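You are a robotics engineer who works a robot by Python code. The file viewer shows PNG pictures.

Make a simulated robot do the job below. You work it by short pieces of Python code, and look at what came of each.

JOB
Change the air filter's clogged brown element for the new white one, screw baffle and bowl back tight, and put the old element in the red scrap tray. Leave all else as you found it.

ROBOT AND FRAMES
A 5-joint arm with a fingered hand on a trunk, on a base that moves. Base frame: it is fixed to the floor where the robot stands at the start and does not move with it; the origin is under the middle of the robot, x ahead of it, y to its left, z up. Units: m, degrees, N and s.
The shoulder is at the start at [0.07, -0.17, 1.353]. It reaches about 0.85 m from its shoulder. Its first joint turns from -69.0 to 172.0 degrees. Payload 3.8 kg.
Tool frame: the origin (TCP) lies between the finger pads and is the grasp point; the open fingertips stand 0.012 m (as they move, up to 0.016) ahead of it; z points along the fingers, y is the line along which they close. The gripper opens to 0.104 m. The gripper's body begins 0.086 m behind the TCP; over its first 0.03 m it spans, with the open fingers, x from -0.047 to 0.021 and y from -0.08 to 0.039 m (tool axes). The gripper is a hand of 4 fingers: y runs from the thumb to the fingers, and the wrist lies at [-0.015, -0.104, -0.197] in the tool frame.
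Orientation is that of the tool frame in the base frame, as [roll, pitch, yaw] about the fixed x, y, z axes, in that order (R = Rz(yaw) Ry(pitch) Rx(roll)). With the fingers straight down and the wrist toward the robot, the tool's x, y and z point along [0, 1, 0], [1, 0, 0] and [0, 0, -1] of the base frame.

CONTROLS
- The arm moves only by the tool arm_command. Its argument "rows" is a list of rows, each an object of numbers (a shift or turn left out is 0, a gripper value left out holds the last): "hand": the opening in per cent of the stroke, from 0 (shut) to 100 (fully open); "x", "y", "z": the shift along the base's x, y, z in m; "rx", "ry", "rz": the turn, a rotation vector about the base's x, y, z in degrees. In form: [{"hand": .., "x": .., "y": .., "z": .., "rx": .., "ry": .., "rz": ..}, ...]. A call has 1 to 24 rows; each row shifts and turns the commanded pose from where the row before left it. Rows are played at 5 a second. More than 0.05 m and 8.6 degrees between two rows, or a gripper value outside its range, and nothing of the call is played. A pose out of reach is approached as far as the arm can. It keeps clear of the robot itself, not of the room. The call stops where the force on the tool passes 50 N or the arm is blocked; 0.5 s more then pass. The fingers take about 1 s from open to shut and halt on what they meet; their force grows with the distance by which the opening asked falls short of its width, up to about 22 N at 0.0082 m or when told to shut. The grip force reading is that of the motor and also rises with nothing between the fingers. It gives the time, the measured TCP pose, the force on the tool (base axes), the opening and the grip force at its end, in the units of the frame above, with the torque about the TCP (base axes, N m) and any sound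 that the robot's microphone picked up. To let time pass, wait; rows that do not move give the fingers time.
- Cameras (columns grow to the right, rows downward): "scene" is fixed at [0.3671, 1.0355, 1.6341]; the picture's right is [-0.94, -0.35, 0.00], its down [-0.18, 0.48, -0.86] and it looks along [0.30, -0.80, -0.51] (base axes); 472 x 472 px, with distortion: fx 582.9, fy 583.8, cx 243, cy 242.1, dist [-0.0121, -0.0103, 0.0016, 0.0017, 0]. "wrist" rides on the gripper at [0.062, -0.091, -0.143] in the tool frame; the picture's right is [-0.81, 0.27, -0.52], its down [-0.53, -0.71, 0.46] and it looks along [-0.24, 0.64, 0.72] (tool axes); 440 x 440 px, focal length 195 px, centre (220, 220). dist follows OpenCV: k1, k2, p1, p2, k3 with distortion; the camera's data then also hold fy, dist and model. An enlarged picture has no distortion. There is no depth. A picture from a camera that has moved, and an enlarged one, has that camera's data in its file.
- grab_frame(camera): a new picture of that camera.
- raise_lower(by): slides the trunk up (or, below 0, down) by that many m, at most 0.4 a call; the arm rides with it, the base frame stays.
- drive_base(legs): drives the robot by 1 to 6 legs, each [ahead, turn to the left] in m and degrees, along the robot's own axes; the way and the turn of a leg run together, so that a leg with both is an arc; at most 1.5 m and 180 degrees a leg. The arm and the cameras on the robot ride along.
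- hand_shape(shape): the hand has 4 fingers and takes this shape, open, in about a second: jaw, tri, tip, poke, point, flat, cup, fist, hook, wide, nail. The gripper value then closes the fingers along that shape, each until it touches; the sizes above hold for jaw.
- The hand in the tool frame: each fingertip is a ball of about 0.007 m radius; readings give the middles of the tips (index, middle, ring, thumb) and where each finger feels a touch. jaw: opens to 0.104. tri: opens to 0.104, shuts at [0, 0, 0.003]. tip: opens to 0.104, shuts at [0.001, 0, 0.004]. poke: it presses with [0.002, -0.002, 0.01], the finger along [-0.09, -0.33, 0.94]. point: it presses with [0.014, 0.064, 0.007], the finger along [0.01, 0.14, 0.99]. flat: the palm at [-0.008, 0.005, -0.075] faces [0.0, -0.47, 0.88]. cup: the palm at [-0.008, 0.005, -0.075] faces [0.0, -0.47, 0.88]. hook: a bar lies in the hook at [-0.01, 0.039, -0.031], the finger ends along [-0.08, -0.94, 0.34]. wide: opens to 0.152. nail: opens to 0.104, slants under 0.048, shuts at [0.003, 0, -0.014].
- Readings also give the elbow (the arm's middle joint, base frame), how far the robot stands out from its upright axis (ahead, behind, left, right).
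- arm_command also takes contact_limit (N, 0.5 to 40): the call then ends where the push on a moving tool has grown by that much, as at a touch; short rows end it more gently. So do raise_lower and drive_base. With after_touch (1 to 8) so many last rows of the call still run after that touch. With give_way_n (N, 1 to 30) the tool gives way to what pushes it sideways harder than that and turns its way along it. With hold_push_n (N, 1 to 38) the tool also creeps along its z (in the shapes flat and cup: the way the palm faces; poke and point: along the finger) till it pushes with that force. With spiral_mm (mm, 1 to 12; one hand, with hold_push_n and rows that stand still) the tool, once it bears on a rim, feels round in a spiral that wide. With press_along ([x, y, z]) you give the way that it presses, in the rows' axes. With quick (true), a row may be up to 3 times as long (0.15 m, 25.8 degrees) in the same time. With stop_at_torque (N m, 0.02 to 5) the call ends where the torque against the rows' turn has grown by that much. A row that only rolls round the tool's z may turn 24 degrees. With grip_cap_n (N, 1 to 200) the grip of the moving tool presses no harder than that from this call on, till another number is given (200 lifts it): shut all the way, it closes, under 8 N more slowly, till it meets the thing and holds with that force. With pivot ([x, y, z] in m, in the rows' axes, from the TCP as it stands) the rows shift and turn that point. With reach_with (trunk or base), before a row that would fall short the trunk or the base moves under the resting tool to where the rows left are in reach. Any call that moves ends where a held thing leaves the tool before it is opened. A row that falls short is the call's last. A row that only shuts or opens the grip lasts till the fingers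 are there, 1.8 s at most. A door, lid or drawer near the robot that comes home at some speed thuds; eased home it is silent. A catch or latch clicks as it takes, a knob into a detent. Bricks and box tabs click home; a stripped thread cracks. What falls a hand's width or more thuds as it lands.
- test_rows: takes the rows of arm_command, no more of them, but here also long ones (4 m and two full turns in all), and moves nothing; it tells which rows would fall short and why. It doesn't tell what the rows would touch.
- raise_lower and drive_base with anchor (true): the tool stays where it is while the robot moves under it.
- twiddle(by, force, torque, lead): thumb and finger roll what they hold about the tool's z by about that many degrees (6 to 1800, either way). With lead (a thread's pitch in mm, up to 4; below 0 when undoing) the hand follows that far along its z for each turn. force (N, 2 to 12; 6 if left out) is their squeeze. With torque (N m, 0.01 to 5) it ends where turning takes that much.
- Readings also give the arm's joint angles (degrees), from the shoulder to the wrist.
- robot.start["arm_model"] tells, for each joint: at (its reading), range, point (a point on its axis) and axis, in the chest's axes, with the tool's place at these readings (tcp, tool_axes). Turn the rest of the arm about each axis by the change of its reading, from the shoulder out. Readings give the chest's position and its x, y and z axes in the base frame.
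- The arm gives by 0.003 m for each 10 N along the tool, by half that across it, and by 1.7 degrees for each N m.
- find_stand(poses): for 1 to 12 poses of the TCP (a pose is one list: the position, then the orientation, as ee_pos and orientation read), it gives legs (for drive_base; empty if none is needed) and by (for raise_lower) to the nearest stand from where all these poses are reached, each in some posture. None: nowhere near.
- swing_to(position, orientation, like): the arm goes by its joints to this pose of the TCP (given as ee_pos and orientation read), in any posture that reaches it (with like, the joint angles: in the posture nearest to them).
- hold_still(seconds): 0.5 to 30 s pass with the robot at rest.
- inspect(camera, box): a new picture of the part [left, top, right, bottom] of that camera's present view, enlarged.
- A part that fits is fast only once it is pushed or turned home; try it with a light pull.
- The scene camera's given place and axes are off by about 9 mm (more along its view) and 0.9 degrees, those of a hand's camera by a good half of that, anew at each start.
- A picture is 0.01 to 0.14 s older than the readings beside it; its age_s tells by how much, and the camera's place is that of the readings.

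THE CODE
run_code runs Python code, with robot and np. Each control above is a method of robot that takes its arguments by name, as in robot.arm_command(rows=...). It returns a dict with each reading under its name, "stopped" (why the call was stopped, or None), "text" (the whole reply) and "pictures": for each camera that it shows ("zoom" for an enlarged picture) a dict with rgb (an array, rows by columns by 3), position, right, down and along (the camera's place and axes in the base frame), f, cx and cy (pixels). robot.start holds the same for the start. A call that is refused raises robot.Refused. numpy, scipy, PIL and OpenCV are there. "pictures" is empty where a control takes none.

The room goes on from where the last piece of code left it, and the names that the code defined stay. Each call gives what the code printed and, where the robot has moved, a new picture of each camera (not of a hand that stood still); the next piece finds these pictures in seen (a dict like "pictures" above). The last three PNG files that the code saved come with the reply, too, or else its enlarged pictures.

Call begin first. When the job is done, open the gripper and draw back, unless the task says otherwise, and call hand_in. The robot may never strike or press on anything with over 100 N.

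Request:
begin()

```text
The code runs in /workdir/runs/start0.
clock: 0.0
ee_pos: [0.4045, -0.1516, 1.0466]
orientation: [180.0, -0.5, 90.4]
wrist_force: [0.2, -0.6, 0.2]
ft_torque: [0.0, 0.0, -0.02]
gripper_width: 0.1035
finger_force: 0.0
shape: jaw
fingertips: [[0.0057, 0.0583, 0.0029], [-0.0104, 0.0589, 0.0041], [-0.028, 0.0585, -0.0005], [0.0004, -0.0592, 0.0013]]
joint angles: [4.8, -0.6, 0.0, 143.8, 0.0, -111.6, -0.3]
elbow: [0.1266, -0.1663, 1.0176]
trunk travel left (down, up): [-0.805, 0.135]
robot x, y, heading: [0.0015, -0.0043, 0.1]
stands out: [0.481, 0.272, 0.309, 0.309]
chest position: [0.0009, 0.0006, 1.3518]
chest axes: [[1.0, 0.0, 0.0], [0.0, 1.0, 0.0001], [0.0, -0.0001, 1.0]]
at 0 s; pictures: scene, wrist
```

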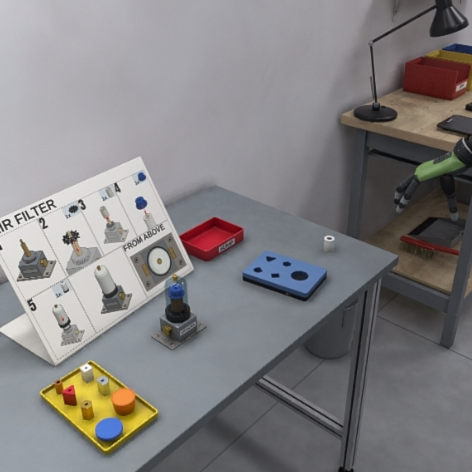

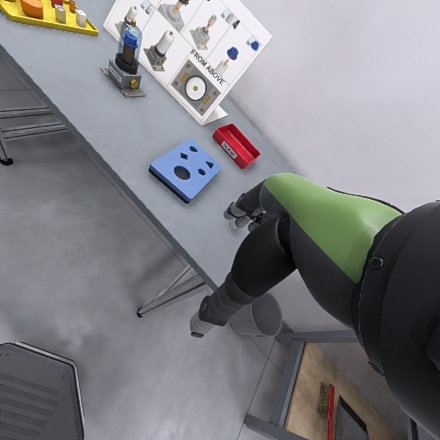

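```python
print(robot.start.keys())
print(robot.start['arm_model'])
from PIL import Image
def sv(p,name): Image.fromarray(p['rgb']).save(name)
for k,b in [('card',[0,150,200,370]),('filt',[140,260,220,350]),('el',[290,210,370,290])]:
    r=robot.inspect(camera='scene',box=b)
    sv(r['pictures']['zoom'],k+'.png')
    print({k:v for k,v in r['pictures']['zoom'].items() if k!='rgb'}, r['pictures']['zoom']['rgb'].shape)
for k,p in robot.start['pictures'].items(): print(k,{k:v for k,v in p.items() if k!='rgb'})
```

```text
dict_keys(['stopped', 'text', 'clock', 'ee_pos', 'orientation', 'wrist_force', 'ft_torque', 'gripper_width', 'finger_force', 'shape', 'fingertips', 'joint angles', 'elbow', 'trunk travel left (down, up)', 'robot x, y, heading', 'stands out', 'chest position', 'chest axes', 'pictures', 'arm_model'])
{'at': [4.82, -0.56, 0.0, 143.81, 0.0, -111.64, -0.28], 'range': [[-66.0, 170.0], [-23.0, 147.0], [0.0, 0.0], [2.0, 144.0], [0.0, 0.0], [-115.0, 115.0], [-172.0, 172.0]], 'point': [[0.07, -0.1003, 0.0001], [0.07, -0.1694, 0.0001], [0.0785, -0.1684, -0.1014], [0.128, -0.1661, -0.3357], [0.2006, -0.1667, -0.2737], [0.3009, -0.1682, -0.1091], [0.334, -0.1677, -0.153]], 'axis': [[0.0, -1.0, 0.0001], [-0.9965, 0.0, -0.0841], [0.0, 0.0, 0.0], [0.0008, -1.0, -0.0097], [0.0, 0.0, 0.0], [0.0008, -1.0, -0.0097], [0.6018, 0.0082, -0.7986]], 'slides': [False, False, False, False, False, False, False], 'tcp': [0.4053, -0.1513, -0.3063], 'tool_axes': [[-0.0047, 1.0, 0.0068], [1.0, 0.0047, 0.0], [-0.0001, 0.0068, -1.0]]}
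{'position': array([0.3671, 1.0355, 1.6341]), 'right': array([-0.935 , -0.3546,  0.    ]), 'down': array([-0.1817,  0.4792, -0.8587]), 'along': array([ 0.3045, -0.8029, -0.5125]), 'f': 1247.6, 'cx': 526.4, 'cy': 198.0, 'age_s': 0.034} (472, 472, 3)
{'position': array([0.3671, 1.0355, 1.6341]), 'right': array([-0.935 , -0.3546,  0.    ]), 'down': array([-0.1817,  0.4792, -0.8587]), 'along': array([ 0.3045, -0.8029, -0.5125]), 'f': 3060.3, 'cx': 567.0, 'cy': -93.9, 'age_s': 0.034} (472, 472, 3)
{'position': array([0.3671, 1.0355, 1.6341]), 'right': array([-0.935 , -0.3546,  0.    ]), 'down': array([-0.1817,  0.4792, -0.8587]), 'along': array([ 0.3045, -0.8029, -0.5125]), 'f': 3438.4, 'cx': -277.0, 'cy': 189.6, 'age_s': 0.034} (472, 472, 3)
scene {'position': array([0.3671, 1.0355, 1.6341]), 'right': array([-0.935 , -0.3546,  0.    ]), 'down': array([-0.1817,  0.4792, -0.8587]), 'along': array([ 0.3045, -0.8029, -0.5125]), 'f': 582.9, 'cx': 243.0, 'cy': 242.1, 'fy': 583.8, 'dist': array([-0.0121, -0.0103,  0.0016,  0.0017,  0.    ]), 'model': 'radial', 'age_s': 0.034}
wrist {'position': array([ 0.3146, -0.0917,  1.1891]), 'right': array([ 0.2796, -0.8126,  0.5114]), 'down': array([-0.7107, -0.5332, -0.4588]), 'along': array([ 0.6456, -0.2351, -0.7266]), 'f': 194.6, 'cx': 220.0, 'cy': 220.0, 'age_s': 0.024}
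at 0 s; pictures: card.png, filt.png, el.png
```

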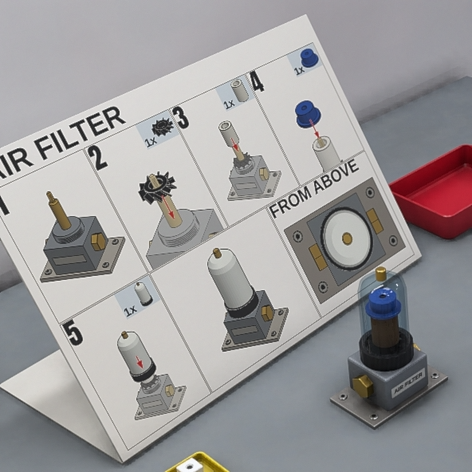

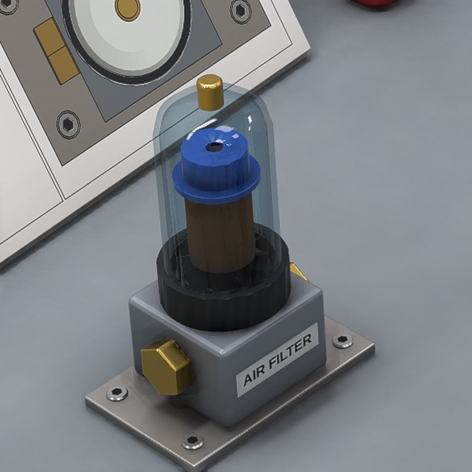

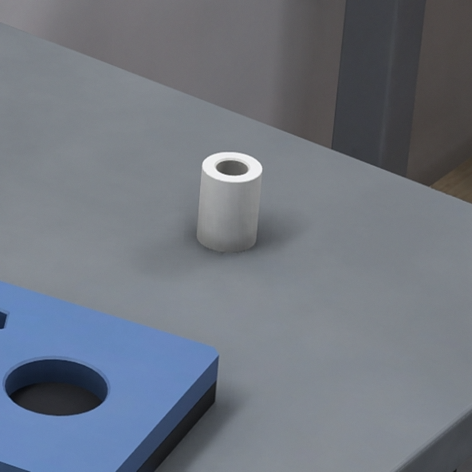

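```python
Z={}
for k,c,b in [('card1','scene',[55,160,165,270]),('card2','scene',[5,255,135,370]),('wz','wrist',[80,0,280,200])]:
    r=robot.inspect(camera=c,box=b)
    sv(r['pictures']['zoom'],k+'.png'); Z[k]=r['pictures']['zoom']
```

```text
at 0 s; pictures: card1.png, card2.png, wz.png
```

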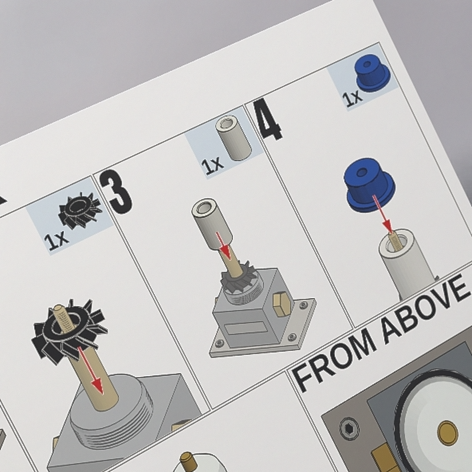

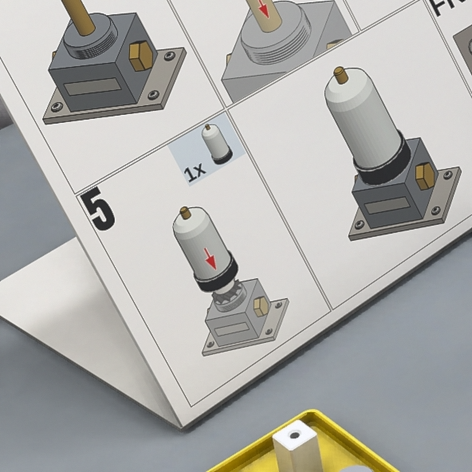

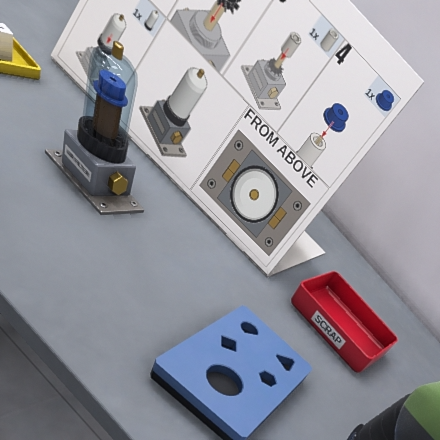

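```python
import cv2
from scipy.spatial.transform import Rotation as Rot
np.set_printoptions(precision=4,suppress=True,linewidth=150)
def ray(p,u,v):
    if 'dist' in p:
        K=np.array([[p['f'],0,p['cx']],[0,p.get('fy',p['f']),p['cy']],[0,0,1]])
        x,y=cv2.undistortPoints(np.array([[[u,v]]],float),K,np.array(p['dist']))[0,0]
    else:
        x=(u-p['cx'])/p['f'];y=(v-p['cy'])/p['f']
    d=np.array(p['along'])+x*np.array(p['right'])+y*np.array(p['down'])
    return np.array(p['position']),d/np.linalg.norm(d)
def tri(*obs):
    A=np.zeros((3,3));b=np.zeros(3);rs=[]
    for p,u,v in obs:
        o,d=ray(p,u,v);M=np.eye(3)-np.outer(d,d);A+=M;b+=M@o;rs.append((o,M))
    x=np.linalg.solve(A,b)
    return x,np.array([np.linalg.norm(M@(x-o)) for o,M in rs])
def onz(p,u,v,z):
    o,d=ray(p,u,v);return o+d*(z-o[2])/d[2]
def proj(p,X):
    d=np.array(X)-p['position'];z=d@p['along']
    return np.array([p['cx']+p['f']*(d@p['right'])/z,p['cy']+p['f']*(d@p['down'])/z])
S=robot.start['pictures']['scene'];W0=robot.start['pictures']['wrist']
def cam(f,cx,cy):
    d={k:S[k] for k in ['position','right','down','along']};d.update(f=f,cx=cx,cy=cy);return d
Sf=cam(3060.3,567,-93.9);Sc=cam(1247.6,526.4,198);Se=cam(3438.4,-277,189.6)
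wz=Z['wz']
print('nip',tri((Sf,210,79),(wz,119,44)))
print('baffle top',tri((Sf,215,146),(wz,111,76)))
print('plate c front right',tri((Sf,375,346),(wz,101,212)))
print('plate c front left',tri((Sf,194,470),(wz,46,151)))
print('blue hole',tri((S,299.5,275),(wz,224,380)))
print('blue corner',tri((S,327,269.5),(wz,247,438)))
print('card corner',tri((Sc,307,14),(wz,424,79)))
```

```text
nip (array([0.8333, 0.1875, 0.9882]), array([0.0018, 0.0018]))
baffle top (array([0.8321, 0.1899, 0.9596]), array([0.0021, 0.0021]))
plate c front right (array([0.7863, 0.1541, 0.8502]), array([0.0037, 0.0037]))
plate c front left (array([0.822 , 0.2452, 0.848 ]), array([0.0035, 0.0035]))
blue hole (array([ 0.6463, -0.0671,  0.8739]), array([0.0034, 0.0034]))
blue corner (array([ 0.5941, -0.1158,  0.8736]), array([0.0057, 0.0057]))
card corner (array([ 1.0405, -0.0664,  1.1094]), array([0.0006, 0.0006]))
at 0 s; pictures: none, as the robot has not moved
```

```python
zt=0.845
for n,(u,v) in dict(tc_near=(398,257),tc_far=(215,185),edge=(140,468),white=(328.5,251),tray1=(214,220),tray2=(243,232),tray3=(206,255),tray4=(181,240),card_bl=(54,366),yel1=(158,413),yel2=(106,450),yel3=(41,394),yel4=(91,362),bench=(341,120)).items():
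    print(n,onz(S,u,v,zt if not n.startswith('tray') else zt+0.025))
print(onz(Se,227,238,zt), onz(Se,232,166,zt+0.035))
print(onz(wz,268,275,zt))
print(onz(W0,139,312,0),onz(S,346,470,0))
for yaw in [0,30,60,90,120,150,180,210,240,-30,-60,-90]:
    print(yaw, robot.find_stand(poses=[[0.833,0.188,0.95,180,0,yaw],[0.833,0.188,1.08,180,0,yaw]])['text'])
```

```text
tc_near [ 0.443  -0.2715  0.845 ]
tc_far [ 1.0435 -0.4983  0.845 ]
edge [0.7405 0.5179 0.845 ]
white [ 0.6143 -0.2371  0.845 ]
tray1 [ 0.9369 -0.2435  0.87  ]
tray2 [ 0.8395 -0.21    0.87  ]
tray3 [ 0.8845 -0.0712  0.87  ]
tray4 [ 0.9741 -0.1148  0.87  ]
card_bl [1.0143 0.3705 0.845 ]
yel1 [0.7678 0.4047 0.845 ]
yel2 [0.8107 0.507  0.845 ]
yel3 [0.9913 0.4411 0.845 ]
yel4 [0.953  0.3349 0.845 ]
bench [ 0.8067 -1.2489  0.845 ]
[ 0.6151 -0.2403  0.845 ] [ 0.6162 -0.2427  0.88  ]
[ 0.9187 -0.0285  0.845 ]
[ 0.5133 -0.2449  0.    ] [ 0.4992 -0.2723  0.    ]
0 legs: None
by: None
30 legs: None
by: None
60 legs: None
by: None
90 legs: [[0.0, 45.0], [0.2121, 0.0], [0.0, -15.0]]
by: -0.1
120 legs: None
by: None
150 legs: None
by: None
180 legs: None
by: None
210 legs: None
by: None
240 legs: None
by: None
-30 legs: None
by: None
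-60 legs: None
by: None
-90 legs: None
by: None
at 0 s; pictures: scene, wrist
```

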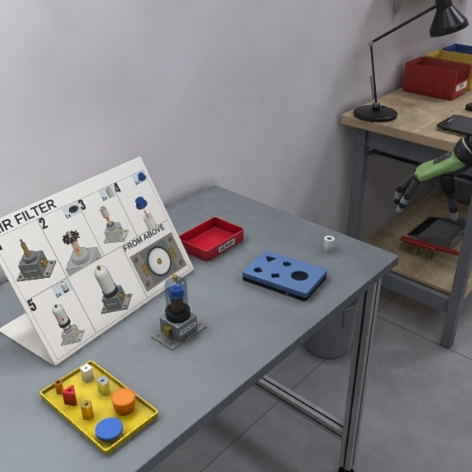

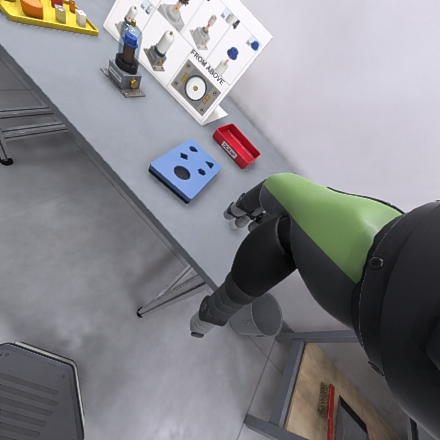

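```python
from scipy.optimize import least_squares
AM=robot.start['arm_model']
q0=np.array(AM['at']);PT=np.array(AM['point']);AX=np.array(AM['axis']);RG=np.array(AM['range'])
IDX=[0,1,3,5,6]
T0p=np.array(AM['tcp']);T0R=np.array(AM['tool_axes']).T
def fk(q5):
    R=np.eye(3);t=np.zeros(3);pts=[]
    for k,i in enumerate(IDX):
        pts.append(R@PT[i]+t)
        Ri=Rot.from_rotvec(AX[i]/np.linalg.norm(AX[i])*np.radians(q5[k]-q0[i])).as_matrix()
        t=t+R@(PT[i]-Ri@PT[i]);R=R@Ri
    return R@T0p+t,R@T0R,pts
lo=RG[IDX,0];hi=RG[IDX,1]
def rpy(R): return Rot.from_matrix(R).as_euler('xyz',degrees=True)
def RM(o): return Rot.from_euler('xyz',o,degrees=True).as_matrix()
def ik_down(p,qi=(30,0,90,-80,0),zdir=(0,0,-1)):
    def f(q):
        P,R,_=fk(q);return np.r_[(P-p)*1000,(R[:,2]-zdir)*300]
    s=least_squares(f,np.clip(qi,lo+.01,hi-.01),bounds=(lo,hi));return s.x,np.linalg.norm(s.fun),rpy(fk(s.x)[1])[2]
print(T0R)
for z in [-0.3,-0.4,-0.5]:
  for x in [0.45,0.55,0.65,0.75]:
    print(z,x,end=' | ')
    for y in [-0.35,-0.25,-0.152,-0.05,0.05]:
        q,e,yw=ik_down(np.array([x,y,z]));print(q.round(0),round(e,1),round(yw),end=' | ')
    print()
```

```text
[[-0.0047  1.     -0.0001]
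 [ 1.      0.0047  0.0068]
 [ 0.0068  0.     -1.    ]]
-0.3 0.45 | [  12.   30.  126. -115.   54.] 6.8 36 | [  11.   17.  134. -112.   28.] 0.0 63 | [  12.   -0.  136. -111.   -1.] 0.0 91 | [  13.  -18.  131. -112.  -30.] 0.0 119 | [  19.  -23.  119. -111.  -36.] 59.2 129 | 
-0.3 0.55 | [  26.   24.  106. -103.   38.] 0.0 47 | [  24.   13.  113. -103.   20.] 0.0 69 | [  24.   -0.  115. -102.   -0.] 0.0 91 | [  26.  -14.  110. -101.  -21.] 0.0 113 | [  30.  -23.   99. -100.  -34.] 16.2 130 | 
-0.3 0.65 | [ 40.  19.  81. -88.  25.] 0.0 57 | [ 38.  10.  88. -90.  13.] 0.0 73 | [ 38.  -0.  89. -90.  -0.] 0.0 90 | [ 39. -11.  85. -89. -14.] 0.0 108 | [ 43. -20.  75. -85. -24.] 0.0 123 | 
-0.3 0.75 | [ 61.  15.  39. -65.  12.] 0.0 67 | [ 57.   8.  51. -71.   7.] 0.0 78 | [ 56.  -0.  53. -72.  -0.] 0.0 90 | [ 59.  -8.  47. -69.  -7.] 0.0 103 | [ 68. -16.  26. -58. -10.] 0.0 113 | 
-0.4 0.45 | [  1.  29. 117. -94.  53.] 0.0 43 | [ -1.  16. 124. -89.  27.] 0.0 68 | [ -1.  -0. 125. -88.  -1.] 0.0 91 | [  1. -17. 121. -89. -29.] 0.0 114 | [  7. -23. 110. -91. -40.] 45.5 128 | 
-0.4 0.55 | [ 17.  23.  98. -85.  38.] 0.0 51 | [ 15.  12. 104. -84.  19.] 0.0 71 | [ 15.  -0. 105. -83.  -0.] 0.0 90 | [ 17. -13. 101. -83. -21.] 0.0 110 | [ 20. -23.  92. -83. -38.] 0.0 130 | 
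-0.4 0.65 | [ 34.  18.  71. -72.  25.] 0.0 59 | [ 31.   9.  79. -74.  13.] 0.0 75 | [ 31.  -0.  80. -74.  -0.] 0.0 90 | [ 33. -10.  75. -72. -14.] 0.0 107 | [ 37. -18.  65. -69. -24.] 0.0 121 | 
-0.4 0.75 | [ 65.  14.  11. -40.  10.] 5.1 69 | [ 55.   7.  33. -52.   7.] 0.0 79 | [ 54.  -0.  37. -54.  -0.] 0.0 90 | [ 59.  -8.  25. -48.  -7.] 0.0 102 | [ 66. -15.  10. -39. -10.] 16.5 111 | 
-0.5 0.45 | [ -5.  25. 103. -69.  45.] 0.0 54 | [ -6.  13. 109. -67.  23.] 0.0 73 | [ -6.  -0. 110. -67.  -1.] 0.0 90 | [ -5. -14. 107. -67. -24.] 0.0 109 | [  0. -23.  97. -69. -40.] 20.5 125 | 
-0.5 0.55 | [ 13.  20.  83. -64.  33.] 0.0 58 | [ 11.  10.  89. -64.  17.] 0.0 74 | [ 11.  -0.  90. -64.  -0.] 0.0 90 | [ 12. -11.  87. -64. -18.] 0.0 107 | [ 16. -20.  77. -63. -33.] 0.0 124 | 
-0.5 0.65 | [ 33.  16.  52. -52.  22.] 0.0 63 | [ 30.   8.  61. -54.  12.] 0.0 77 | [ 29.  -0.  63. -55.  -0.] 0.0 90 | [ 32.  -9.  58. -53. -12.] 0.0 105 | [ 38. -16.  44. -48. -21.] 0.0 118 | 
-0.5 0.75 | [ 56.  14.  11. -29.  12.] 41.3 69 | [ 57.   7.  11. -29.   6.] 26.0 79 | [ 57.  -0.  11. -29.   0.] 22.7 90 | [ 57.  -7.  11. -29.  -6.] 31.6 101 | [ 57. -14.  11. -28. -11.] 52.1 110 |
at 0 s; pictures: none, as the robot has not moved
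```

```python
def ik6(p,Rd,qi=(30,0,90,-80,0),wt=0.05,wr=300):
    def f(x):
        P,R,_=fk(x[:5]);return np.r_[(P+[0,0,x[5]]-p)*1000,Rot.from_matrix(R@Rd.T).as_rotvec()*wr,x[5]*wt]
    s=least_squares(f,np.r_[np.clip(qi,lo+.01,hi-.01),0],bounds=(np.r_[lo,-.5],np.r_[hi,.5]),x_scale=[1,1,1,1,1,.01]);return s.x,np.linalg.norm(s.fun[:3]),np.degrees(np.linalg.norm(s.fun[3:6])/wr)
for x in [0.45,0.55,0.65]:
  for y in [-0.152,-0.3]:
    p=np.array([x,y,-0.35]);q,e,yw=ik_down(p)
    print(x,y,yw)
    for d in [-30,-20,-10,-5,5,10,20,30]:
        r=ik6(p,RM([180,0,yw+d]),q);print('   ',d,r[0].round(2),round(r[1],1),round(r[2],1))
for d in [5,10,20,-10,-20]:
    print(d,robot.test_rows(rows=[{'x':0.1},{'rz':d}])['text'])
print(robot.test_rows(rows=[{'x':0.1},{'y':-0.1}])['text'])
```

```text
0.45 -0.152 90.59706770227912
    -30 [  12.49    7.97  135.97 -115.     27.7    -0.05] 39.5 9.8
    -20 [  13.61    5.37  136.85 -115.     18.21   -0.06] 26.7 6.6
    -10 [  14.45    2.53  137.18 -115.      8.77   -0.07] 13.5 3.3
    -5 [  14.76    1.07  137.15 -115.      4.07   -0.07] 6.8 1.7
    5 [  15.13   -1.89  136.73 -115.     -5.33   -0.07] 6.6 1.6
    10 [  15.19   -3.36  136.34 -115.    -10.03   -0.07] 13.1 3.2
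    20 [  15.07   -6.19  135.19 -115.    -19.45   -0.06] 25.9 6.4
    30 [  14.65   -8.8   133.5  -115.    -28.93   -0.05] 38.0 9.6
0.45 -0.3 52.07469042233022
    -30 [   8.76   26.86  123.41 -115.     66.37   -0.01] 29.1 7.6
    -20 [   9.92   26.47  126.8  -115.     57.32   -0.03] 19.2 4.9
    -10 [  11.29   25.41  129.44 -115.     48.19   -0.04] 8.0 2.0
    -5 [  12.     24.66  130.51 -115.     43.6    -0.05] 2.0 0.5
    5 [ -1.67  22.66 119.81 -87.94  39.78   0.06] 0.0 0.0
    10 [ -5.39  20.72 110.43 -73.25  35.82   0.13] 0.0 0.0
    20 [  2.24  12.72  58.78 -26.04  21.45   0.34] 0.0 0.0
    30 [13.61 10.06 28.13 -5.   10.13  0.39] 8.2 4.5
0.55 -0.152 90.49963760889376
    -30 [  31.43    6.16  117.29 -115.     25.15   -0.1 ] 38.2 11.1
    -20 [  32.77    4.13  117.8  -115.     16.48   -0.12] 25.8 7.5
    -10 [  33.79    1.94  117.87 -115.      7.98   -0.12] 13.0 3.8
    -5 [  34.16    0.81  117.76 -115.      3.78   -0.12] 6.5 1.9
    5 [  34.59   -1.46  117.29 -115.     -4.6    -0.13] 6.4 1.9
    10 [  34.66   -2.58  116.93 -115.     -8.8    -0.12] 12.7 3.7
    20 [  34.48   -4.78  115.96 -115.    -17.28   -0.12] 25.2 7.4
    30 [  33.93   -6.85  114.59 -115.    -25.93   -0.11] 36.9 11.0
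0.55 -0.3 59.30575283453139
    -30 [  29.     22.99  109.31 -115.     51.73   -0.07] 30.3 9.1
    -20 [  30.86   22.05  111.33 -115.     42.55   -0.1 ] 20.0 5.9
    -10 [  32.75   20.67  112.64 -115.     33.57   -0.11] 8.5 2.5
    -5 [  33.65   19.86  113.06 -115.     29.15   -0.12] 2.5 0.7
    5 [ 12.3   16.24  93.18 -72.11  27.     0.11] 0.0 0.0
    10 [ 12.74  13.25  68.74 -46.85  21.81   0.23] 0.0 0.0
    20 [33.04  9.82  9.49 -6.01  9.04  0.34] 6.4 3.4
    30 [32.43  8.85 10.64 -5.99  0.92  0.34] 15.8 8.4
0.65 -0.152 90.4002900710613
    -30 [  43.79    4.53   92.25 -102.24   24.14   -0.11] 34.6 12.9
    -20 [  44.31    3.02   92.58 -101.29   15.86   -0.12] 23.4 8.7
    -10 [  44.72    1.41   92.53 -100.59    7.74   -0.12] 11.8 4.4
    -5 [  44.98    0.58   92.38 -100.44    3.72   -0.12] 5.9 2.2
    5 [ 44.84  -1.09  91.75 -99.69  -4.3   -0.12] 5.8 2.2
    10 [ 44.92  -1.92  91.33 -99.64  -8.33  -0.12] 11.6 4.3
    20 [ 44.91  -3.54  90.21 -99.61 -16.48  -0.11] 22.9 8.6
    30 [ 44.79  -5.07  88.66 -99.77 -24.82  -0.1 ] 33.4 12.8
0.65 -0.3 65.8140138476481
    -30 [  42.57   18.7    86.81 -101.82   42.26   -0.09] 31.3 11.5
    -20 [  43.33   17.68   87.68 -100.33   33.63   -0.1 ] 21.0 7.7
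    -10 [ 44.09  16.44  88.01 -99.02  25.26  -0.11] 10.0 3.7
    -5 [ 44.44  15.74  88.01 -98.44  21.14  -0.11] 4.4 1.6
    5 [ 33.02  11.42  45.96 -43.59  16.01   0.19] 0.0 0.0
    10 [ 49.86  10.26   2.   -15.57   8.94   0.24] 2.7 1.5
    20 [ 49.81   9.29   2.   -14.96   1.     0.24] 12.0 6.5
    30 [ 50.1    8.31   2.   -15.53  -7.09   0.24] 21.2 11.6
5 would fall short: row 2 (row 2: the arm can't take that pose from this posture; short by 0.001 m and 5.0 degrees; no clear posture reaches the last pose from here; with reach_with the robot looks for a place from which the rows are in reach)
fingertips at the last pose, as now bent (base frame): [[0.562, -0.14, 1.043], [0.565, -0.157, 1.042], [0.567, -0.174, 1.046], [0.447, -0.157, 1.044]]
10 would fall short: row 2 (row 2: the arm can't take that pose from this posture; short by 0.001 m and 10.0 degrees; no clear posture reaches the last pose from here; with reach_with the robot looks for a place from which the rows are in reach)
fingertips at the last pose, as now bent (base frame): [[0.561, -0.135, 1.043], [0.565, -0.152, 1.042], [0.568, -0.169, 1.046], [0.447, -0.162, 1.044]]
20 would fall short: row 2 (row 2: the arm can't take that pose from this posture; short by 0.001 m and 19.0 degrees; no clear posture reaches the last pose from here; with reach_with the robot looks for a place from which the rows are in reach)
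fingertips at the last pose, as now bent (base frame): [[0.558, -0.126, 1.043], [0.564, -0.141, 1.042], [0.57, -0.157, 1.046], [0.45, -0.172, 1.044]]
-10 would fall short: row 2 (row 2: the arm can't take that pose from this posture; short by 0.002 m and 9.0 degrees; no clear posture reaches the last pose from here; with reach_with the robot looks for a place from which the rows are in reach)
fingertips at the last pose, as now bent (base frame): [[0.563, -0.155, 1.043], [0.562, -0.172, 1.042], [0.559, -0.189, 1.046], [0.447, -0.141, 1.044]]
-20 would fall short: row 2 (row 2: the arm can't take that pose from this posture; short by 0.002 m and 19.0 degrees; no clear posture reaches the last pose from here; with reach_with the robot looks for a place from which the rows are in reach)
fingertips at the last pose, as now bent (base frame): [[0.562, -0.165, 1.043], [0.557, -0.182, 1.042], [0.551, -0.198, 1.046], [0.45, -0.132, 1.044]]
would fall short: row 2 (row 2: the arm can't take that pose from this posture; short by 0.098 m and 0.0 degrees; no clear posture reaches the last pose from here; it does with the tool turned by [-15.0, 0.0, 0.0] degrees about the base axes; with reach_with the robot looks for a place from which the rows are in reach)
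fingertips at the last pose, as now bent (base frame): [[0.563, -0.245, 1.043], [0.564, -0.262, 1.042], [0.564, -0.279, 1.046], [0.446, -0.252, 1.044]]
at 0 s; pictures: scene, wrist
```

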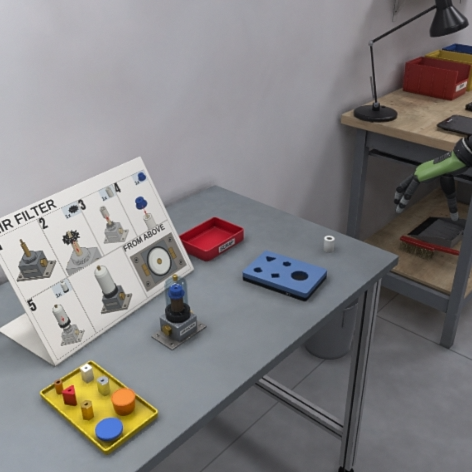

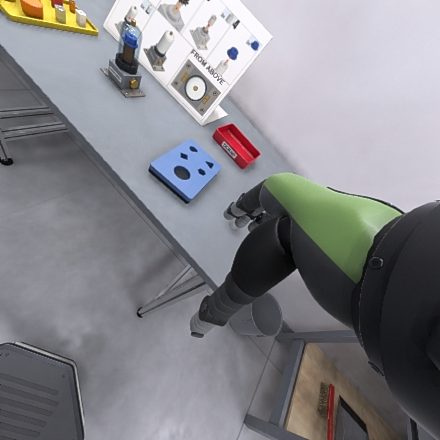

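```python
print(robot.start['stands out'])
C0=np.array([0.443,-0.2715]);eu=np.array([0.9357,-0.3527]);ev=np.array([0.3527,0.9357])
def uv(u,v): return C0+u*eu+v*ev
T={'fil':[0.833,0.188,0.92],'filhi':[0.833,0.188,1.08],'white':[0.615,-0.241,0.865],'tray':[0.909,-0.16,0.89]}
def torob(P,b,h,zc):
    c,s=np.cos(np.radians(h)),np.sin(np.radians(h));d=np.array(P[:2])-b
    return np.array([c*d[0]+s*d[1],-s*d[0]+c*d[1],P[2]-zc])
for h in [-20.7,-30,-10]:
  for u in [-0.33,-0.38]:
    for v in [0.55,0.62,0.7]:
      b=uv(u,v);print(h,u,v,b.round(3))
      for k,P in T.items():
        p=torob(P,b,h,1.28);q,e,yw=ik_down(p);print('    ',k,p.round(2),q.round(0),round(e,1),round(yw))
```

```text
[0.481, 0.272, 0.309, 0.309]
-20.7 -0.33 0.55 [0.328 0.36 ]
     fil [ 0.53  0.02 -0.36] [ 19. -22. 103. -92. -35.] 0.0 127
     filhi [ 0.53  0.02 -0.2 ] [  38.  -23.  110. -115.  -30.] 13.1 129
     white [ 0.48 -0.46 -0.42] [ 11.  35.  95. -93.  69.] 0.0 19
     tray [ 0.73 -0.28 -0.39] [ 48.  10.  48. -61.  11.] 0.0 74
-20.7 -0.33 0.62 [0.353 0.425]
     fil [ 0.53 -0.05 -0.36] [ 17. -14. 109. -92. -22.] 0.0 112
     filhi [ 0.53 -0.05 -0.2 ] [  35.  -15.  116. -115.  -19.] 18.9 113
     white [ 0.48 -0.53 -0.42] [ 18.  38.  80. -93.  77.] 0.0 3
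     tray [ 0.73 -0.35 -0.39] [ 53.  15.  39. -56.  15.] 0.0 65
-20.7 -0.33 0.7 [0.381 0.5  ]
     fil [ 0.53 -0.13 -0.36] [ 16.  -3. 113. -92.  -5.] 0.0 95
     filhi [ 0.53 -0.13 -0.2 ] [  34.   -3.  121. -115.   -4.] 22.6 95
     white [ 0.48 -0.61 -0.42] [ 28.  41.  60. -85.  77.] 0.0 -6
     tray [ 0.73 -0.43 -0.39] [ 66.  21.  11. -41.  14.] 5.2 60
-20.7 -0.38 0.55 [0.281 0.377]
     fil [ 0.58  0.02 -0.36] [ 27. -19.  92. -87. -29.] 0.0 123
     filhi [ 0.58  0.02 -0.2 ] [  44.  -21.   99. -110.  -25.] 0.0 125
     white [ 0.53 -0.46 -0.42] [ 18.  32.  86. -84.  57.] 0.0 28
     tray [ 0.78 -0.28 -0.39] [ 67.   9.  11. -40.   6.] 12.7 77
-20.7 -0.38 0.62 [0.306 0.443]
     fil [ 0.58 -0.05 -0.36] [ 24. -12.  98. -87. -18.] 0.0 110
     filhi [ 0.58 -0.05 -0.2 ] [  42.  -13.  106. -113.  -16.] 0.0 112
     white [ 0.53 -0.53 -0.42] [ 24.  36.  72. -82.  62.] 0.0 17
     tray [ 0.78 -0.35 -0.39] [ 67.  14.  11. -40.   9.] 24.6 70
-20.7 -0.38 0.7 [0.334 0.518]
     fil [ 0.58 -0.13 -0.36] [ 23.  -3. 102. -88.  -4.] 0.0 94
     filhi [ 0.58 -0.13 -0.2 ] [  41.   -3.  110. -114.   -4.] 0.0 95
     white [ 0.53 -0.61 -0.42] [ 34.  39.  51. -72.  61.] 0.0 11
     tray [ 0.78 -0.43 -0.39] [ 66.  20.  11. -38.  13.] 45.0 62
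-30 -0.33 0.55 [0.328 0.36 ]
     fil [ 0.52  0.1  -0.36] [ 25. -23.  91. -90. -34.] 64.0 130
     filhi [ 0.52  0.1  -0.2 ] [  43.  -23.  100. -114.  -25.] 82.1 127
     white [ 0.55 -0.38 -0.42] [ 16.  25.  93. -82.  42.] 0.0 47
     tray [ 0.76 -0.16 -0.39] [ 59.   0.  28. -50.   0.] 0.0 89
-30 -0.33 0.62 [0.353 0.425]
     fil [ 0.53  0.03 -0.36] [ 20. -23. 101. -92. -37.] 2.6 130
     filhi [ 0.53  0.03 -0.2 ] [  39.  -23.  107. -115.  -29.] 19.4 129
     white [ 0.56 -0.45 -0.42] [ 22.  29.  82. -80.  49.] 0.0 36
     tray [ 0.77 -0.23 -0.39] [ 67.   5.  11. -41.   4.] 5.2 82
-30 -0.33 0.7 [0.381 0.5  ]
     fil [ 0.55 -0.04 -0.36] [ 19. -14. 106. -91. -22.] 0.0 113
     filhi [ 0.55 -0.04 -0.2 ] [  38.  -15.  113. -115.  -19.] 10.4 115
     white [ 0.57 -0.52 -0.42] [ 31.  33.  64. -73.  51.] 0.0 27
     tray [ 0.79 -0.31 -0.39] [ 67.  11.  11. -39.   7.] 25.1 74
-30 -0.38 0.55 [0.281 0.377]
     fil [ 0.57  0.11 -0.36] [ 32. -23.  78. -83. -32.] 45.8 130
     filhi [ 0.57  0.11 -0.2 ] [  48.  -23.   87. -106.  -23.] 65.5 127
     white [ 0.6  -0.37 -0.42] [ 24.  21.  82. -76.  33.] 0.0 53
     tray [ 0.81 -0.15 -0.39] [ 67.  -0.  11. -38.   0.] 35.9 90
-30 -0.38 0.62 [0.306 0.443]
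     fil [ 0.58  0.04 -0.36] [ 28. -21.  89. -86. -32.] 0.0 127
     filhi [ 0.58  0.04 -0.2 ] [  44.  -23.   96. -109.  -28.] 2.2 129
     white [ 0.61 -0.44 -0.42] [ 30.  26.  70. -73.  39.] 0.0 43
     tray [ 0.82 -0.22 -0.39] [ 67.   5.  11. -38.   3.] 46.6 83
-30 -0.38 0.7 [0.334 0.518]
     fil [ 0.6  -0.04 -0.36] [ 27. -13.  94. -86. -20.] 0.0 112
     filhi [ 0.6  -0.04 -0.2 ] [  44.  -14.  101. -110.  -17.] 0.0 114
     white [ 0.62 -0.52 -0.42] [ 40.  30.  49. -63.  39.] 0.0 37
     tray [ 0.84 -0.3  -0.39] [ 67.  10.  11. -37.   7.] 65.5 76
-10 -0.33 0.55 [0.328 0.36 ]
     fil [ 0.53 -0.08 -0.36] [ 16. -10. 112. -93. -16.] 0.0 106
     filhi [ 0.53 -0.08 -0.2 ] [  34.  -11.  120. -115.  -14.] 23.6 107
     white [ 0.39 -0.54 -0.42] [  18.   39.   77. -115.  109.] 18.4 -38
     tray [ 0.66 -0.41 -0.39] [ 40.  22.  60. -69.  29.] 0.0 52
-10 -0.33 0.62 [0.353 0.425]
     fil [ 0.51 -0.15 -0.36] [ 13.  -1. 118. -93.  -1.] 0.0 91
     filhi [ 0.51 -0.15 -0.2 ] [  31.   -1.  125. -115.   -1.] 32.2 91
     white [ 0.37 -0.61 -0.42] [  51.   43.   17. -105.  135.] 0.0 -87
     tray [ 0.65 -0.48 -0.39] [ 43.  27.  52. -66.  34.] 0.0 43
-10 -0.33 0.7 [0.381 0.5  ]
     fil [ 0.5  -0.23 -0.36] [ 10.  11. 120. -95.  18.] 0.0 73
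     filhi [ 0.5  -0.23 -0.2 ] [  28.   11.  128. -115.   15.] 40.6 73
     white [ 0.36 -0.69 -0.42] [ 39.  48.  30. -92. 106.] 0.0 -55
     tray [ 0.63 -0.56 -0.39] [ 51.  32.  34. -57.  34.] 0.0 36
-10 -0.38 0.55 [0.281 0.377]
     fil [ 0.58 -0.09 -0.36] [ 23.  -8. 102. -88. -12.] 0.0 103
     filhi [ 0.58 -0.09 -0.2 ] [  41.   -8.  110. -114.  -10.] 0.0 104
     white [ 0.44 -0.55 -0.42] [  20.   40.   75. -105.   97.] 0.0 -24
     tray [ 0.71 -0.42 -0.39] [ 54.  20.  33. -54.  20.] 0.0 57
-10 -0.38 0.62 [0.306 0.443]
     fil [ 0.56 -0.16 -0.36] [ 20.   1. 107. -90.   1.] 0.0 89
     filhi [ 0.56 -0.16 -0.2 ] [  38.    1.  114. -115.    1.] 7.8 89
     white [ 0.42 -0.62 -0.42] [ 29.  43.  55. -99.  99.] 0.0 -36
     tray [ 0.7  -0.49 -0.39] [ 65.  25.  11. -42.  18.] 3.4 53
-10 -0.38 0.7 [0.334 0.518]
     fil [ 0.55 -0.24 -0.36] [ 18.  11. 109. -92.  17.] 0.0 73
     filhi [ 0.55 -0.24 -0.2 ] [  36.   11.  117. -115.   15.] 17.0 72
     white [ 0.41 -0.7  -0.42] [ 35.  47.  37. -81.  86.] 0.0 -28
     tray [ 0.68 -0.57 -0.39] [ 64.  31.  10. -40.  21.] 26.1 45
at 0 s; pictures: none, as the robot has not moved
```

```python
def show(r,keys=('stopped','clock','ee_pos','orientation','wrist_force','ft_torque','gripper_width','finger_force','joint angles','robot x, y, heading','chest position')):
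    print({k:r.get(k) for k in keys})
r=robot.drive_base(legs=[[0,68.4]]);print(r['text'])
```

```text
clock: 3.2
ee_pos: [0.2904, 0.3208, 1.0465]
orientation: [180.0, -0.4, 158.7]
wrist_force: [-0.3, -0.4, 0.0]
ft_torque: [0.02, 0.03, -0.03]
gripper_width: 0.1035
finger_force: 0.1
shape: jaw
fingertips: [[0.0057, 0.0583, 0.0029], [-0.0104, 0.0589, 0.0041], [-0.028, 0.0585, -0.0005], [0.0004, -0.0592, 0.0013]]
joint angles: [4.8, -0.6, 0.0, 143.8, 0.0, -111.6, -0.3]
elbow: [0.2006, 0.0601, 1.0171]
trunk travel left (down, up): [-0.805, 0.135]
robot x, y, heading: [-0.0045, 0.0009, 68.5]
stands out: [0.481, 0.272, 0.309, 0.309]
chest position: [0.0009, 0.001, 1.3518]
chest axes: [[0.368, 0.9298, -0.0002], [-0.9298, 0.368, -0.0001], [0.0, 0.0002, 1.0]]
at 3 s; pictures: scene, wrist
```

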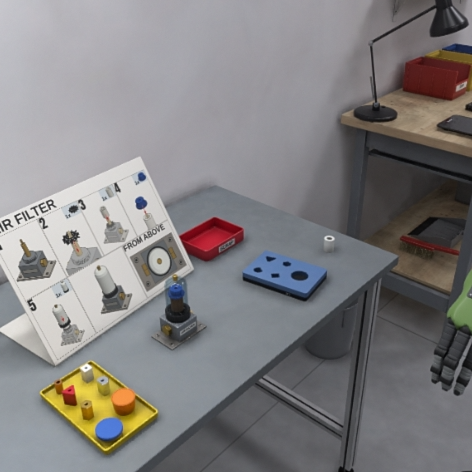

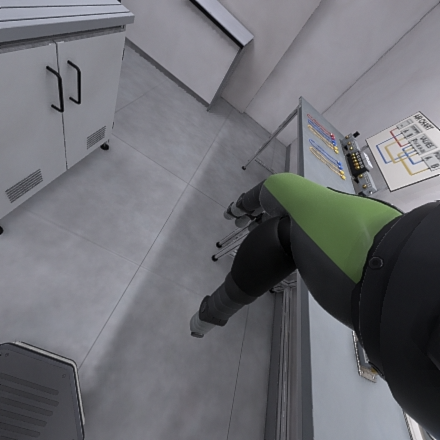

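```python
w=seen['wrist']
for n,(u,v,z) in dict(cabfoot=(105,147,0),cabfoot2=(1,231,0),base1=(75,362,0.25),base2=(20,343,0.25),base3=(84,435,0.25),leg=(214,259,0),leg2=(219,245,0),leg3=(245,167,0)).items(): print(n,onz(w,u,v,z))
print(onz(W0,75,362,0.25),onz(W0,20,343,0.25),onz(W0,84,435,0.25), onz(W0,7,163,0))
```

```text
cabfoot [0.0071 1.4516 0.    ]
cabfoot2 [-0.2448  0.7148  0.    ]
base1 [0.1924 0.2042 0.25  ]
base2 [0.0309 0.2655 0.25  ]
base3 [0.2686 0.018  0.25  ]
leg [0.8813 0.7483 0.    ]
leg2 [0.929  0.8688 0.    ]
leg3 [1.3183 1.9089 0.    ]
[ 0.2616 -0.1039  0.25  ] [0.2592 0.0685 0.25  ] [ 0.1168 -0.243   0.25  ] [0.88   0.7449 0.    ]
at 3 s; pictures: none, as the robot has not moved
```

```python
r=robot.drive_base(legs=[[0.526,0],[0,-89.1]]);print(r['text'])
```

```text
clock: 10.1
ee_pos: [0.5064, 0.1791, 1.0451]
orientation: [179.9, -0.5, 67.5]
wrist_force: [0.2, 0.6, -0.9]
ft_torque: [0.0, 0.02, 0.01]
gripper_width: 0.1035
finger_force: 0.0
shape: jaw
fingertips: [[0.0057, 0.0583, 0.0029], [-0.0104, 0.0589, 0.0041], [-0.028, 0.0585, -0.0005], [0.0004, -0.0592, 0.0013]]
joint angles: [4.7, -0.7, 0.0, 143.7, 0.0, -111.4, -0.3]
elbow: [0.2438, 0.2725, 1.0171]
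trunk travel left (down, up): [-0.805, 0.135]
robot x, y, heading: [0.1879, 0.473, -22.8]
stands out: [0.481, 0.272, 0.309, 0.309]
chest position: [0.1908, 0.476, 1.3518]
chest axes: [[0.922, -0.3872, -0.0001], [0.3872, 0.922, -0.0001], [0.0002, 0.0001, 1.0]]
at 10 s; pictures: scene, wrist
```

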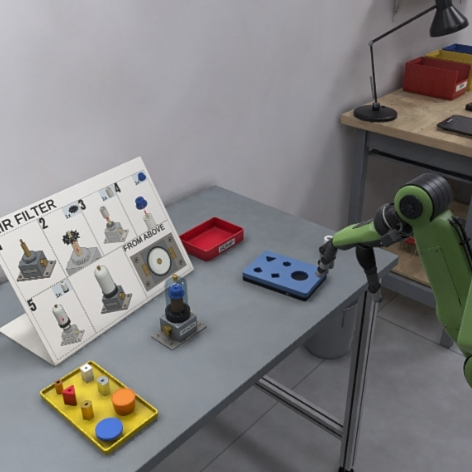

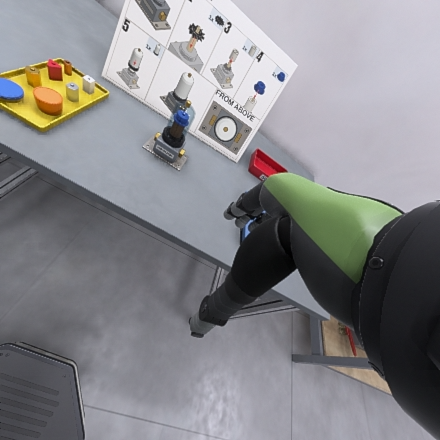

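```python
V={}
def zoom(c,X,half,name,src=None):
    p=src or (S if c=='scene' else robot.grab_frame(camera='wrist')['pictures']['wrist'])
    u,v=proj(p,X);n=472 if c=='scene' else 440
    u=min(max(u,half),n-half);v=min(max(v,half),n-half)
    z=robot.inspect(camera=c,box=[int(round(u-half)),int(round(v-half)),int(round(u+half)),int(round(v+half))])['pictures']['zoom']
    V[name]=z;sv(z,name+'.png');return z
zoom('wrist',[0.833,0.188,0.92],40,'f1')
r=robot.drive_base(legs=[[0,3.5],[0.14,0]],contact_limit=10);print(r['text'])
zoom('wrist',[0.833,0.188,0.92],50,'f2')
```

```text
clock: 14.3
ee_pos: [0.659, 0.1536, 1.0453]
orientation: [-180.0, -0.5, 71.2]
wrist_force: [-1.0, 0.3, 0.7]
ft_torque: [0.04, 0.04, 0.02]
gripper_width: 0.1035
finger_force: 0.1
shape: jaw
fingertips: [[0.0057, 0.0583, 0.0029], [-0.0104, 0.0589, 0.0041], [-0.028, 0.0585, -0.0005], [0.0004, -0.0592, 0.0013]]
joint angles: [4.7, -0.7, 0.0, 143.7, 0.0, -111.4, -0.3]
elbow: [0.3915, 0.2306, 1.0162]
trunk travel left (down, up): [-0.805, 0.135]
robot x, y, heading: [0.3254, 0.4301, -19.1]
stands out: [0.481, 0.272, 0.309, 0.309]
chest position: [0.3246, 0.4282, 1.3515]
chest axes: [[0.9448, -0.3276, 0.0002], [0.3276, 0.9448, 0.0001], [-0.0003, 0.0, 1.0]]
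at 14 s; pictures: scene, wrist, f1.png, f2.png
```

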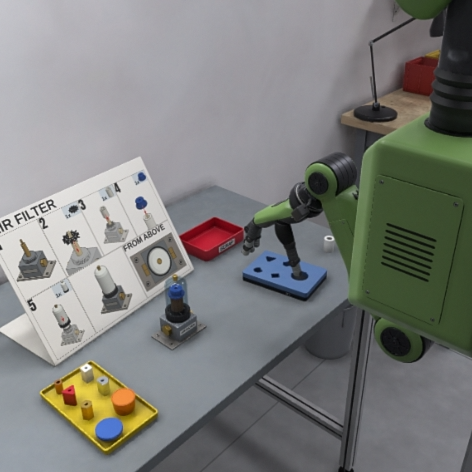

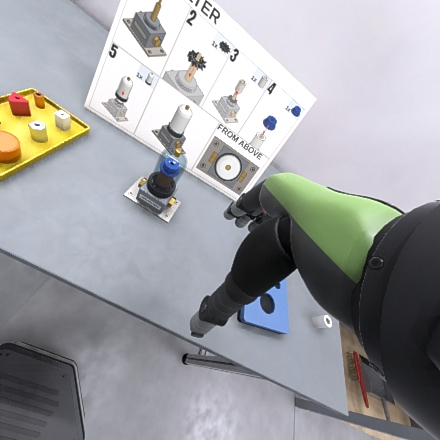

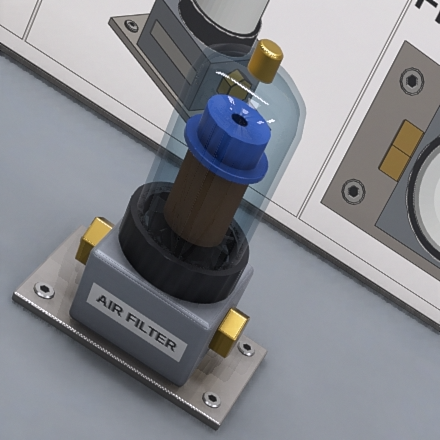

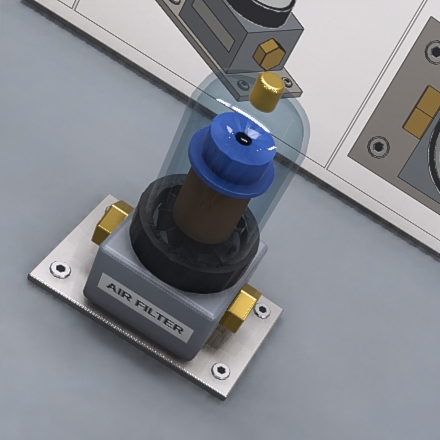

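```python
ST={'r':r}
def upd(r):
    ST['r']=r;return r
def cur():
    r=ST['r'];return np.array(r['ee_pos']),RM(r['orientation'])
def chest():
    r=ST['r'];return np.array(r['chest position']),np.array(r['chest axes']).T
def q5(): return np.array(ST['r']['joint angles'])[IDX]
def feas(P,zdir=(0,0,-1),qi=None):
    c,Rc=chest();zd=np.array(zdir,float);zd/=np.linalg.norm(zd)
    q,e,_=ik_down(Rc.T@(np.array(P)-c),q5() if qi is None else qi,Rc.T@zd)
    R=Rc@fk(q)[1]
    ax=np.cross(R[:,2],zd);R=Rot.from_rotvec(ax).as_matrix()@R
    return R,q,e
def plan(P,zdir=(0,0,-1),step=0.02,hand=None):
    p0,R0=cur();P=np.array(P,float);zd=np.array(zdir,float);zd/=np.linalg.norm(zd)
    R1,_,_=feas(P,zd)
    n=max(1,int(np.ceil(np.linalg.norm(P-p0)/step)),int(np.ceil(np.degrees(Rot.from_matrix(R1@R0.T).magnitude())/4)))
    rows=[];pp,Rp=p0,R0;q=q5();em=0
    for i in range(1,n+1):
        s=i/n;p=p0+(P-p0)*s;z=R0[:,2]*(1-s)+zd*s
        R,q,e=feas(p,z,q);em=max(em,e)
        rv=np.degrees(Rot.from_matrix(R@Rp.T).as_rotvec());d=p-pp
        row=dict(x=d[0],y=d[1],z=d[2],rx=rv[0],ry=rv[1],rz=rv[2])
        row={k:float(v) for k,v in row.items()}
        if hand is not None: row['hand']=hand
        rows.append(row);pp,Rp=p,R
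    return rows,em,q
def brief(r):
    print('t',r['clock'],'p',r['ee_pos'],'o',r['orientation'],'F',r['wrist_force'],'T',r['ft_torque'],'w',r['gripper_width'],r['finger_force'],'q',[r['joint angles'][i] for i in IDX],'cz',r['chest position'][2],'STOP' if r['stopped'] else '',r['stopped'] or '')
def go(P,zdir=(0,0,-1),step=0.02,hand=None,tol=3,quiet=False,**kw):
    rows,em,q=plan(P,zdir,step,hand)
    if em>tol: raise Exception(f'unreachable {em} {q}')
    for i in range(0,len(rows),24):
        r=upd(robot.arm_command(rows=rows[i:i+24],**kw))
        if r['stopped']: break
    if not quiet: brief(r)
    return r
r=upd(robot.hand_shape(shape='tip'));print(r['text'])
for P in [[0.80,0.12,1.07],[0.833,0.188,1.07],[0.833,0.188,1.05],[0.75,0.15,1.05]]:
    print(plan(P)[1:])
```

```text
clock: 15.2
ee_pos: [0.659, 0.1535, 1.0452]
orientation: [-180.0, -0.5, 71.2]
wrist_force: [0.0, -0.2, -0.1]
ft_torque: [0.03, -0.07, 0.02]
gripper_width: 0.1034
finger_force: 0.0
shape: tip
fingertips: [[-0.0005, 0.0579, 0.0031], [-0.0089, -0.0028, -0.0453], [-0.0251, -0.0075, -0.0504], [0.0004, -0.0592, 0.0013]]
joint angles: [4.7, -0.7, 0.0, 143.7, 0.0, -111.4, -0.3]
elbow: [0.3915, 0.2306, 1.0162]
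trunk travel left (down, up): [-0.805, 0.135]
robot x, y, heading: [0.3253, 0.4302, -19.1]
stands out: [0.472, 0.272, 0.309, 0.309]
chest position: [0.3247, 0.4281, 1.3515]
chest axes: [[0.9448, -0.3275, 0.0], [0.3275, 0.9448, 0.0001], [-0.0001, -0.0001, 1.0]]
(np.float64(0.006935919787012816), array([  26.757 ,   -2.6123,  115.2889, -105.1371,   -3.8871]))
(np.float64(0.006935919786985163), array([  28.8787,  -12.3426,  109.7617, -103.6053,  -18.1277]))
(np.float64(0.0069359197870439695), array([  26.572 ,  -12.2183,  108.687 , -100.2155,  -18.3389]))
(np.float64(0.006935919786989984), array([  17.3069,   -4.9494,  126.2169, -106.849 ,   -7.8756]))
at 15 s; pictures: scene, wrist
```

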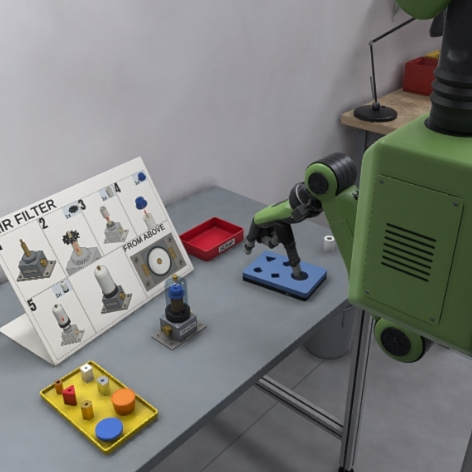

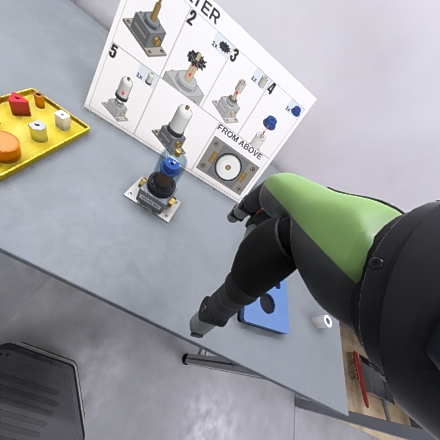

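```python
FIL=np.array([0.833,0.188,0.92])
POSE={}
def view(name,X=FIL,rad=0.085):
    g=robot.grab_frame(camera='wrist');upd(g) if 'ee_pos' in g else None
    p=g['pictures']['wrist'];d=np.linalg.norm(X-p['position'])
    half=int(max(37,min(220,195*rad/d*1.15)))
    z=zoom('wrist',X,half,name,p);POSE[name]=cur();return z
view('c0')
go([0.80,0.19,1.06]);view('c1')
go([0.74,0.24,1.04]);view('c2')
go([0.78,0.05,1.04]);view('c3')
```

```text
t 16.9 p [0.7555, 0.1794, 1.0556] o [-180.0, -0.1, 86.0] F [0.1, 0.7, 0.4] T [0.01, -0.01, -0.01] w 0.1039 0.0 q [17.8, -9.7, 126.0, -108.1, -15.1] cz 1.3515  
t 17.2 p [0.7557, 0.1795, 1.0555] o [-180.0, -0.2, 86.1] F [-0.7, -0.4, -0.5] T [0.02, -0.01, 0.0] w 0.1039 0.1 q [17.7, -9.7, 126.1, -108.0, -15.1] cz 1.3515  
t 19.2 p [0.7824, 0.0524, 1.0394] o [180.0, 0.0, 59.5] F [0.1, -0.1, 0.1] T [-0.04, -0.03, 0.02] w 0.1039 0.0 q [23.2, 7.0, 112.6, -99.4, 10.8] cz 1.3515
at 19 s; pictures: scene, wrist, c1.png, c2.png, c3.png
```

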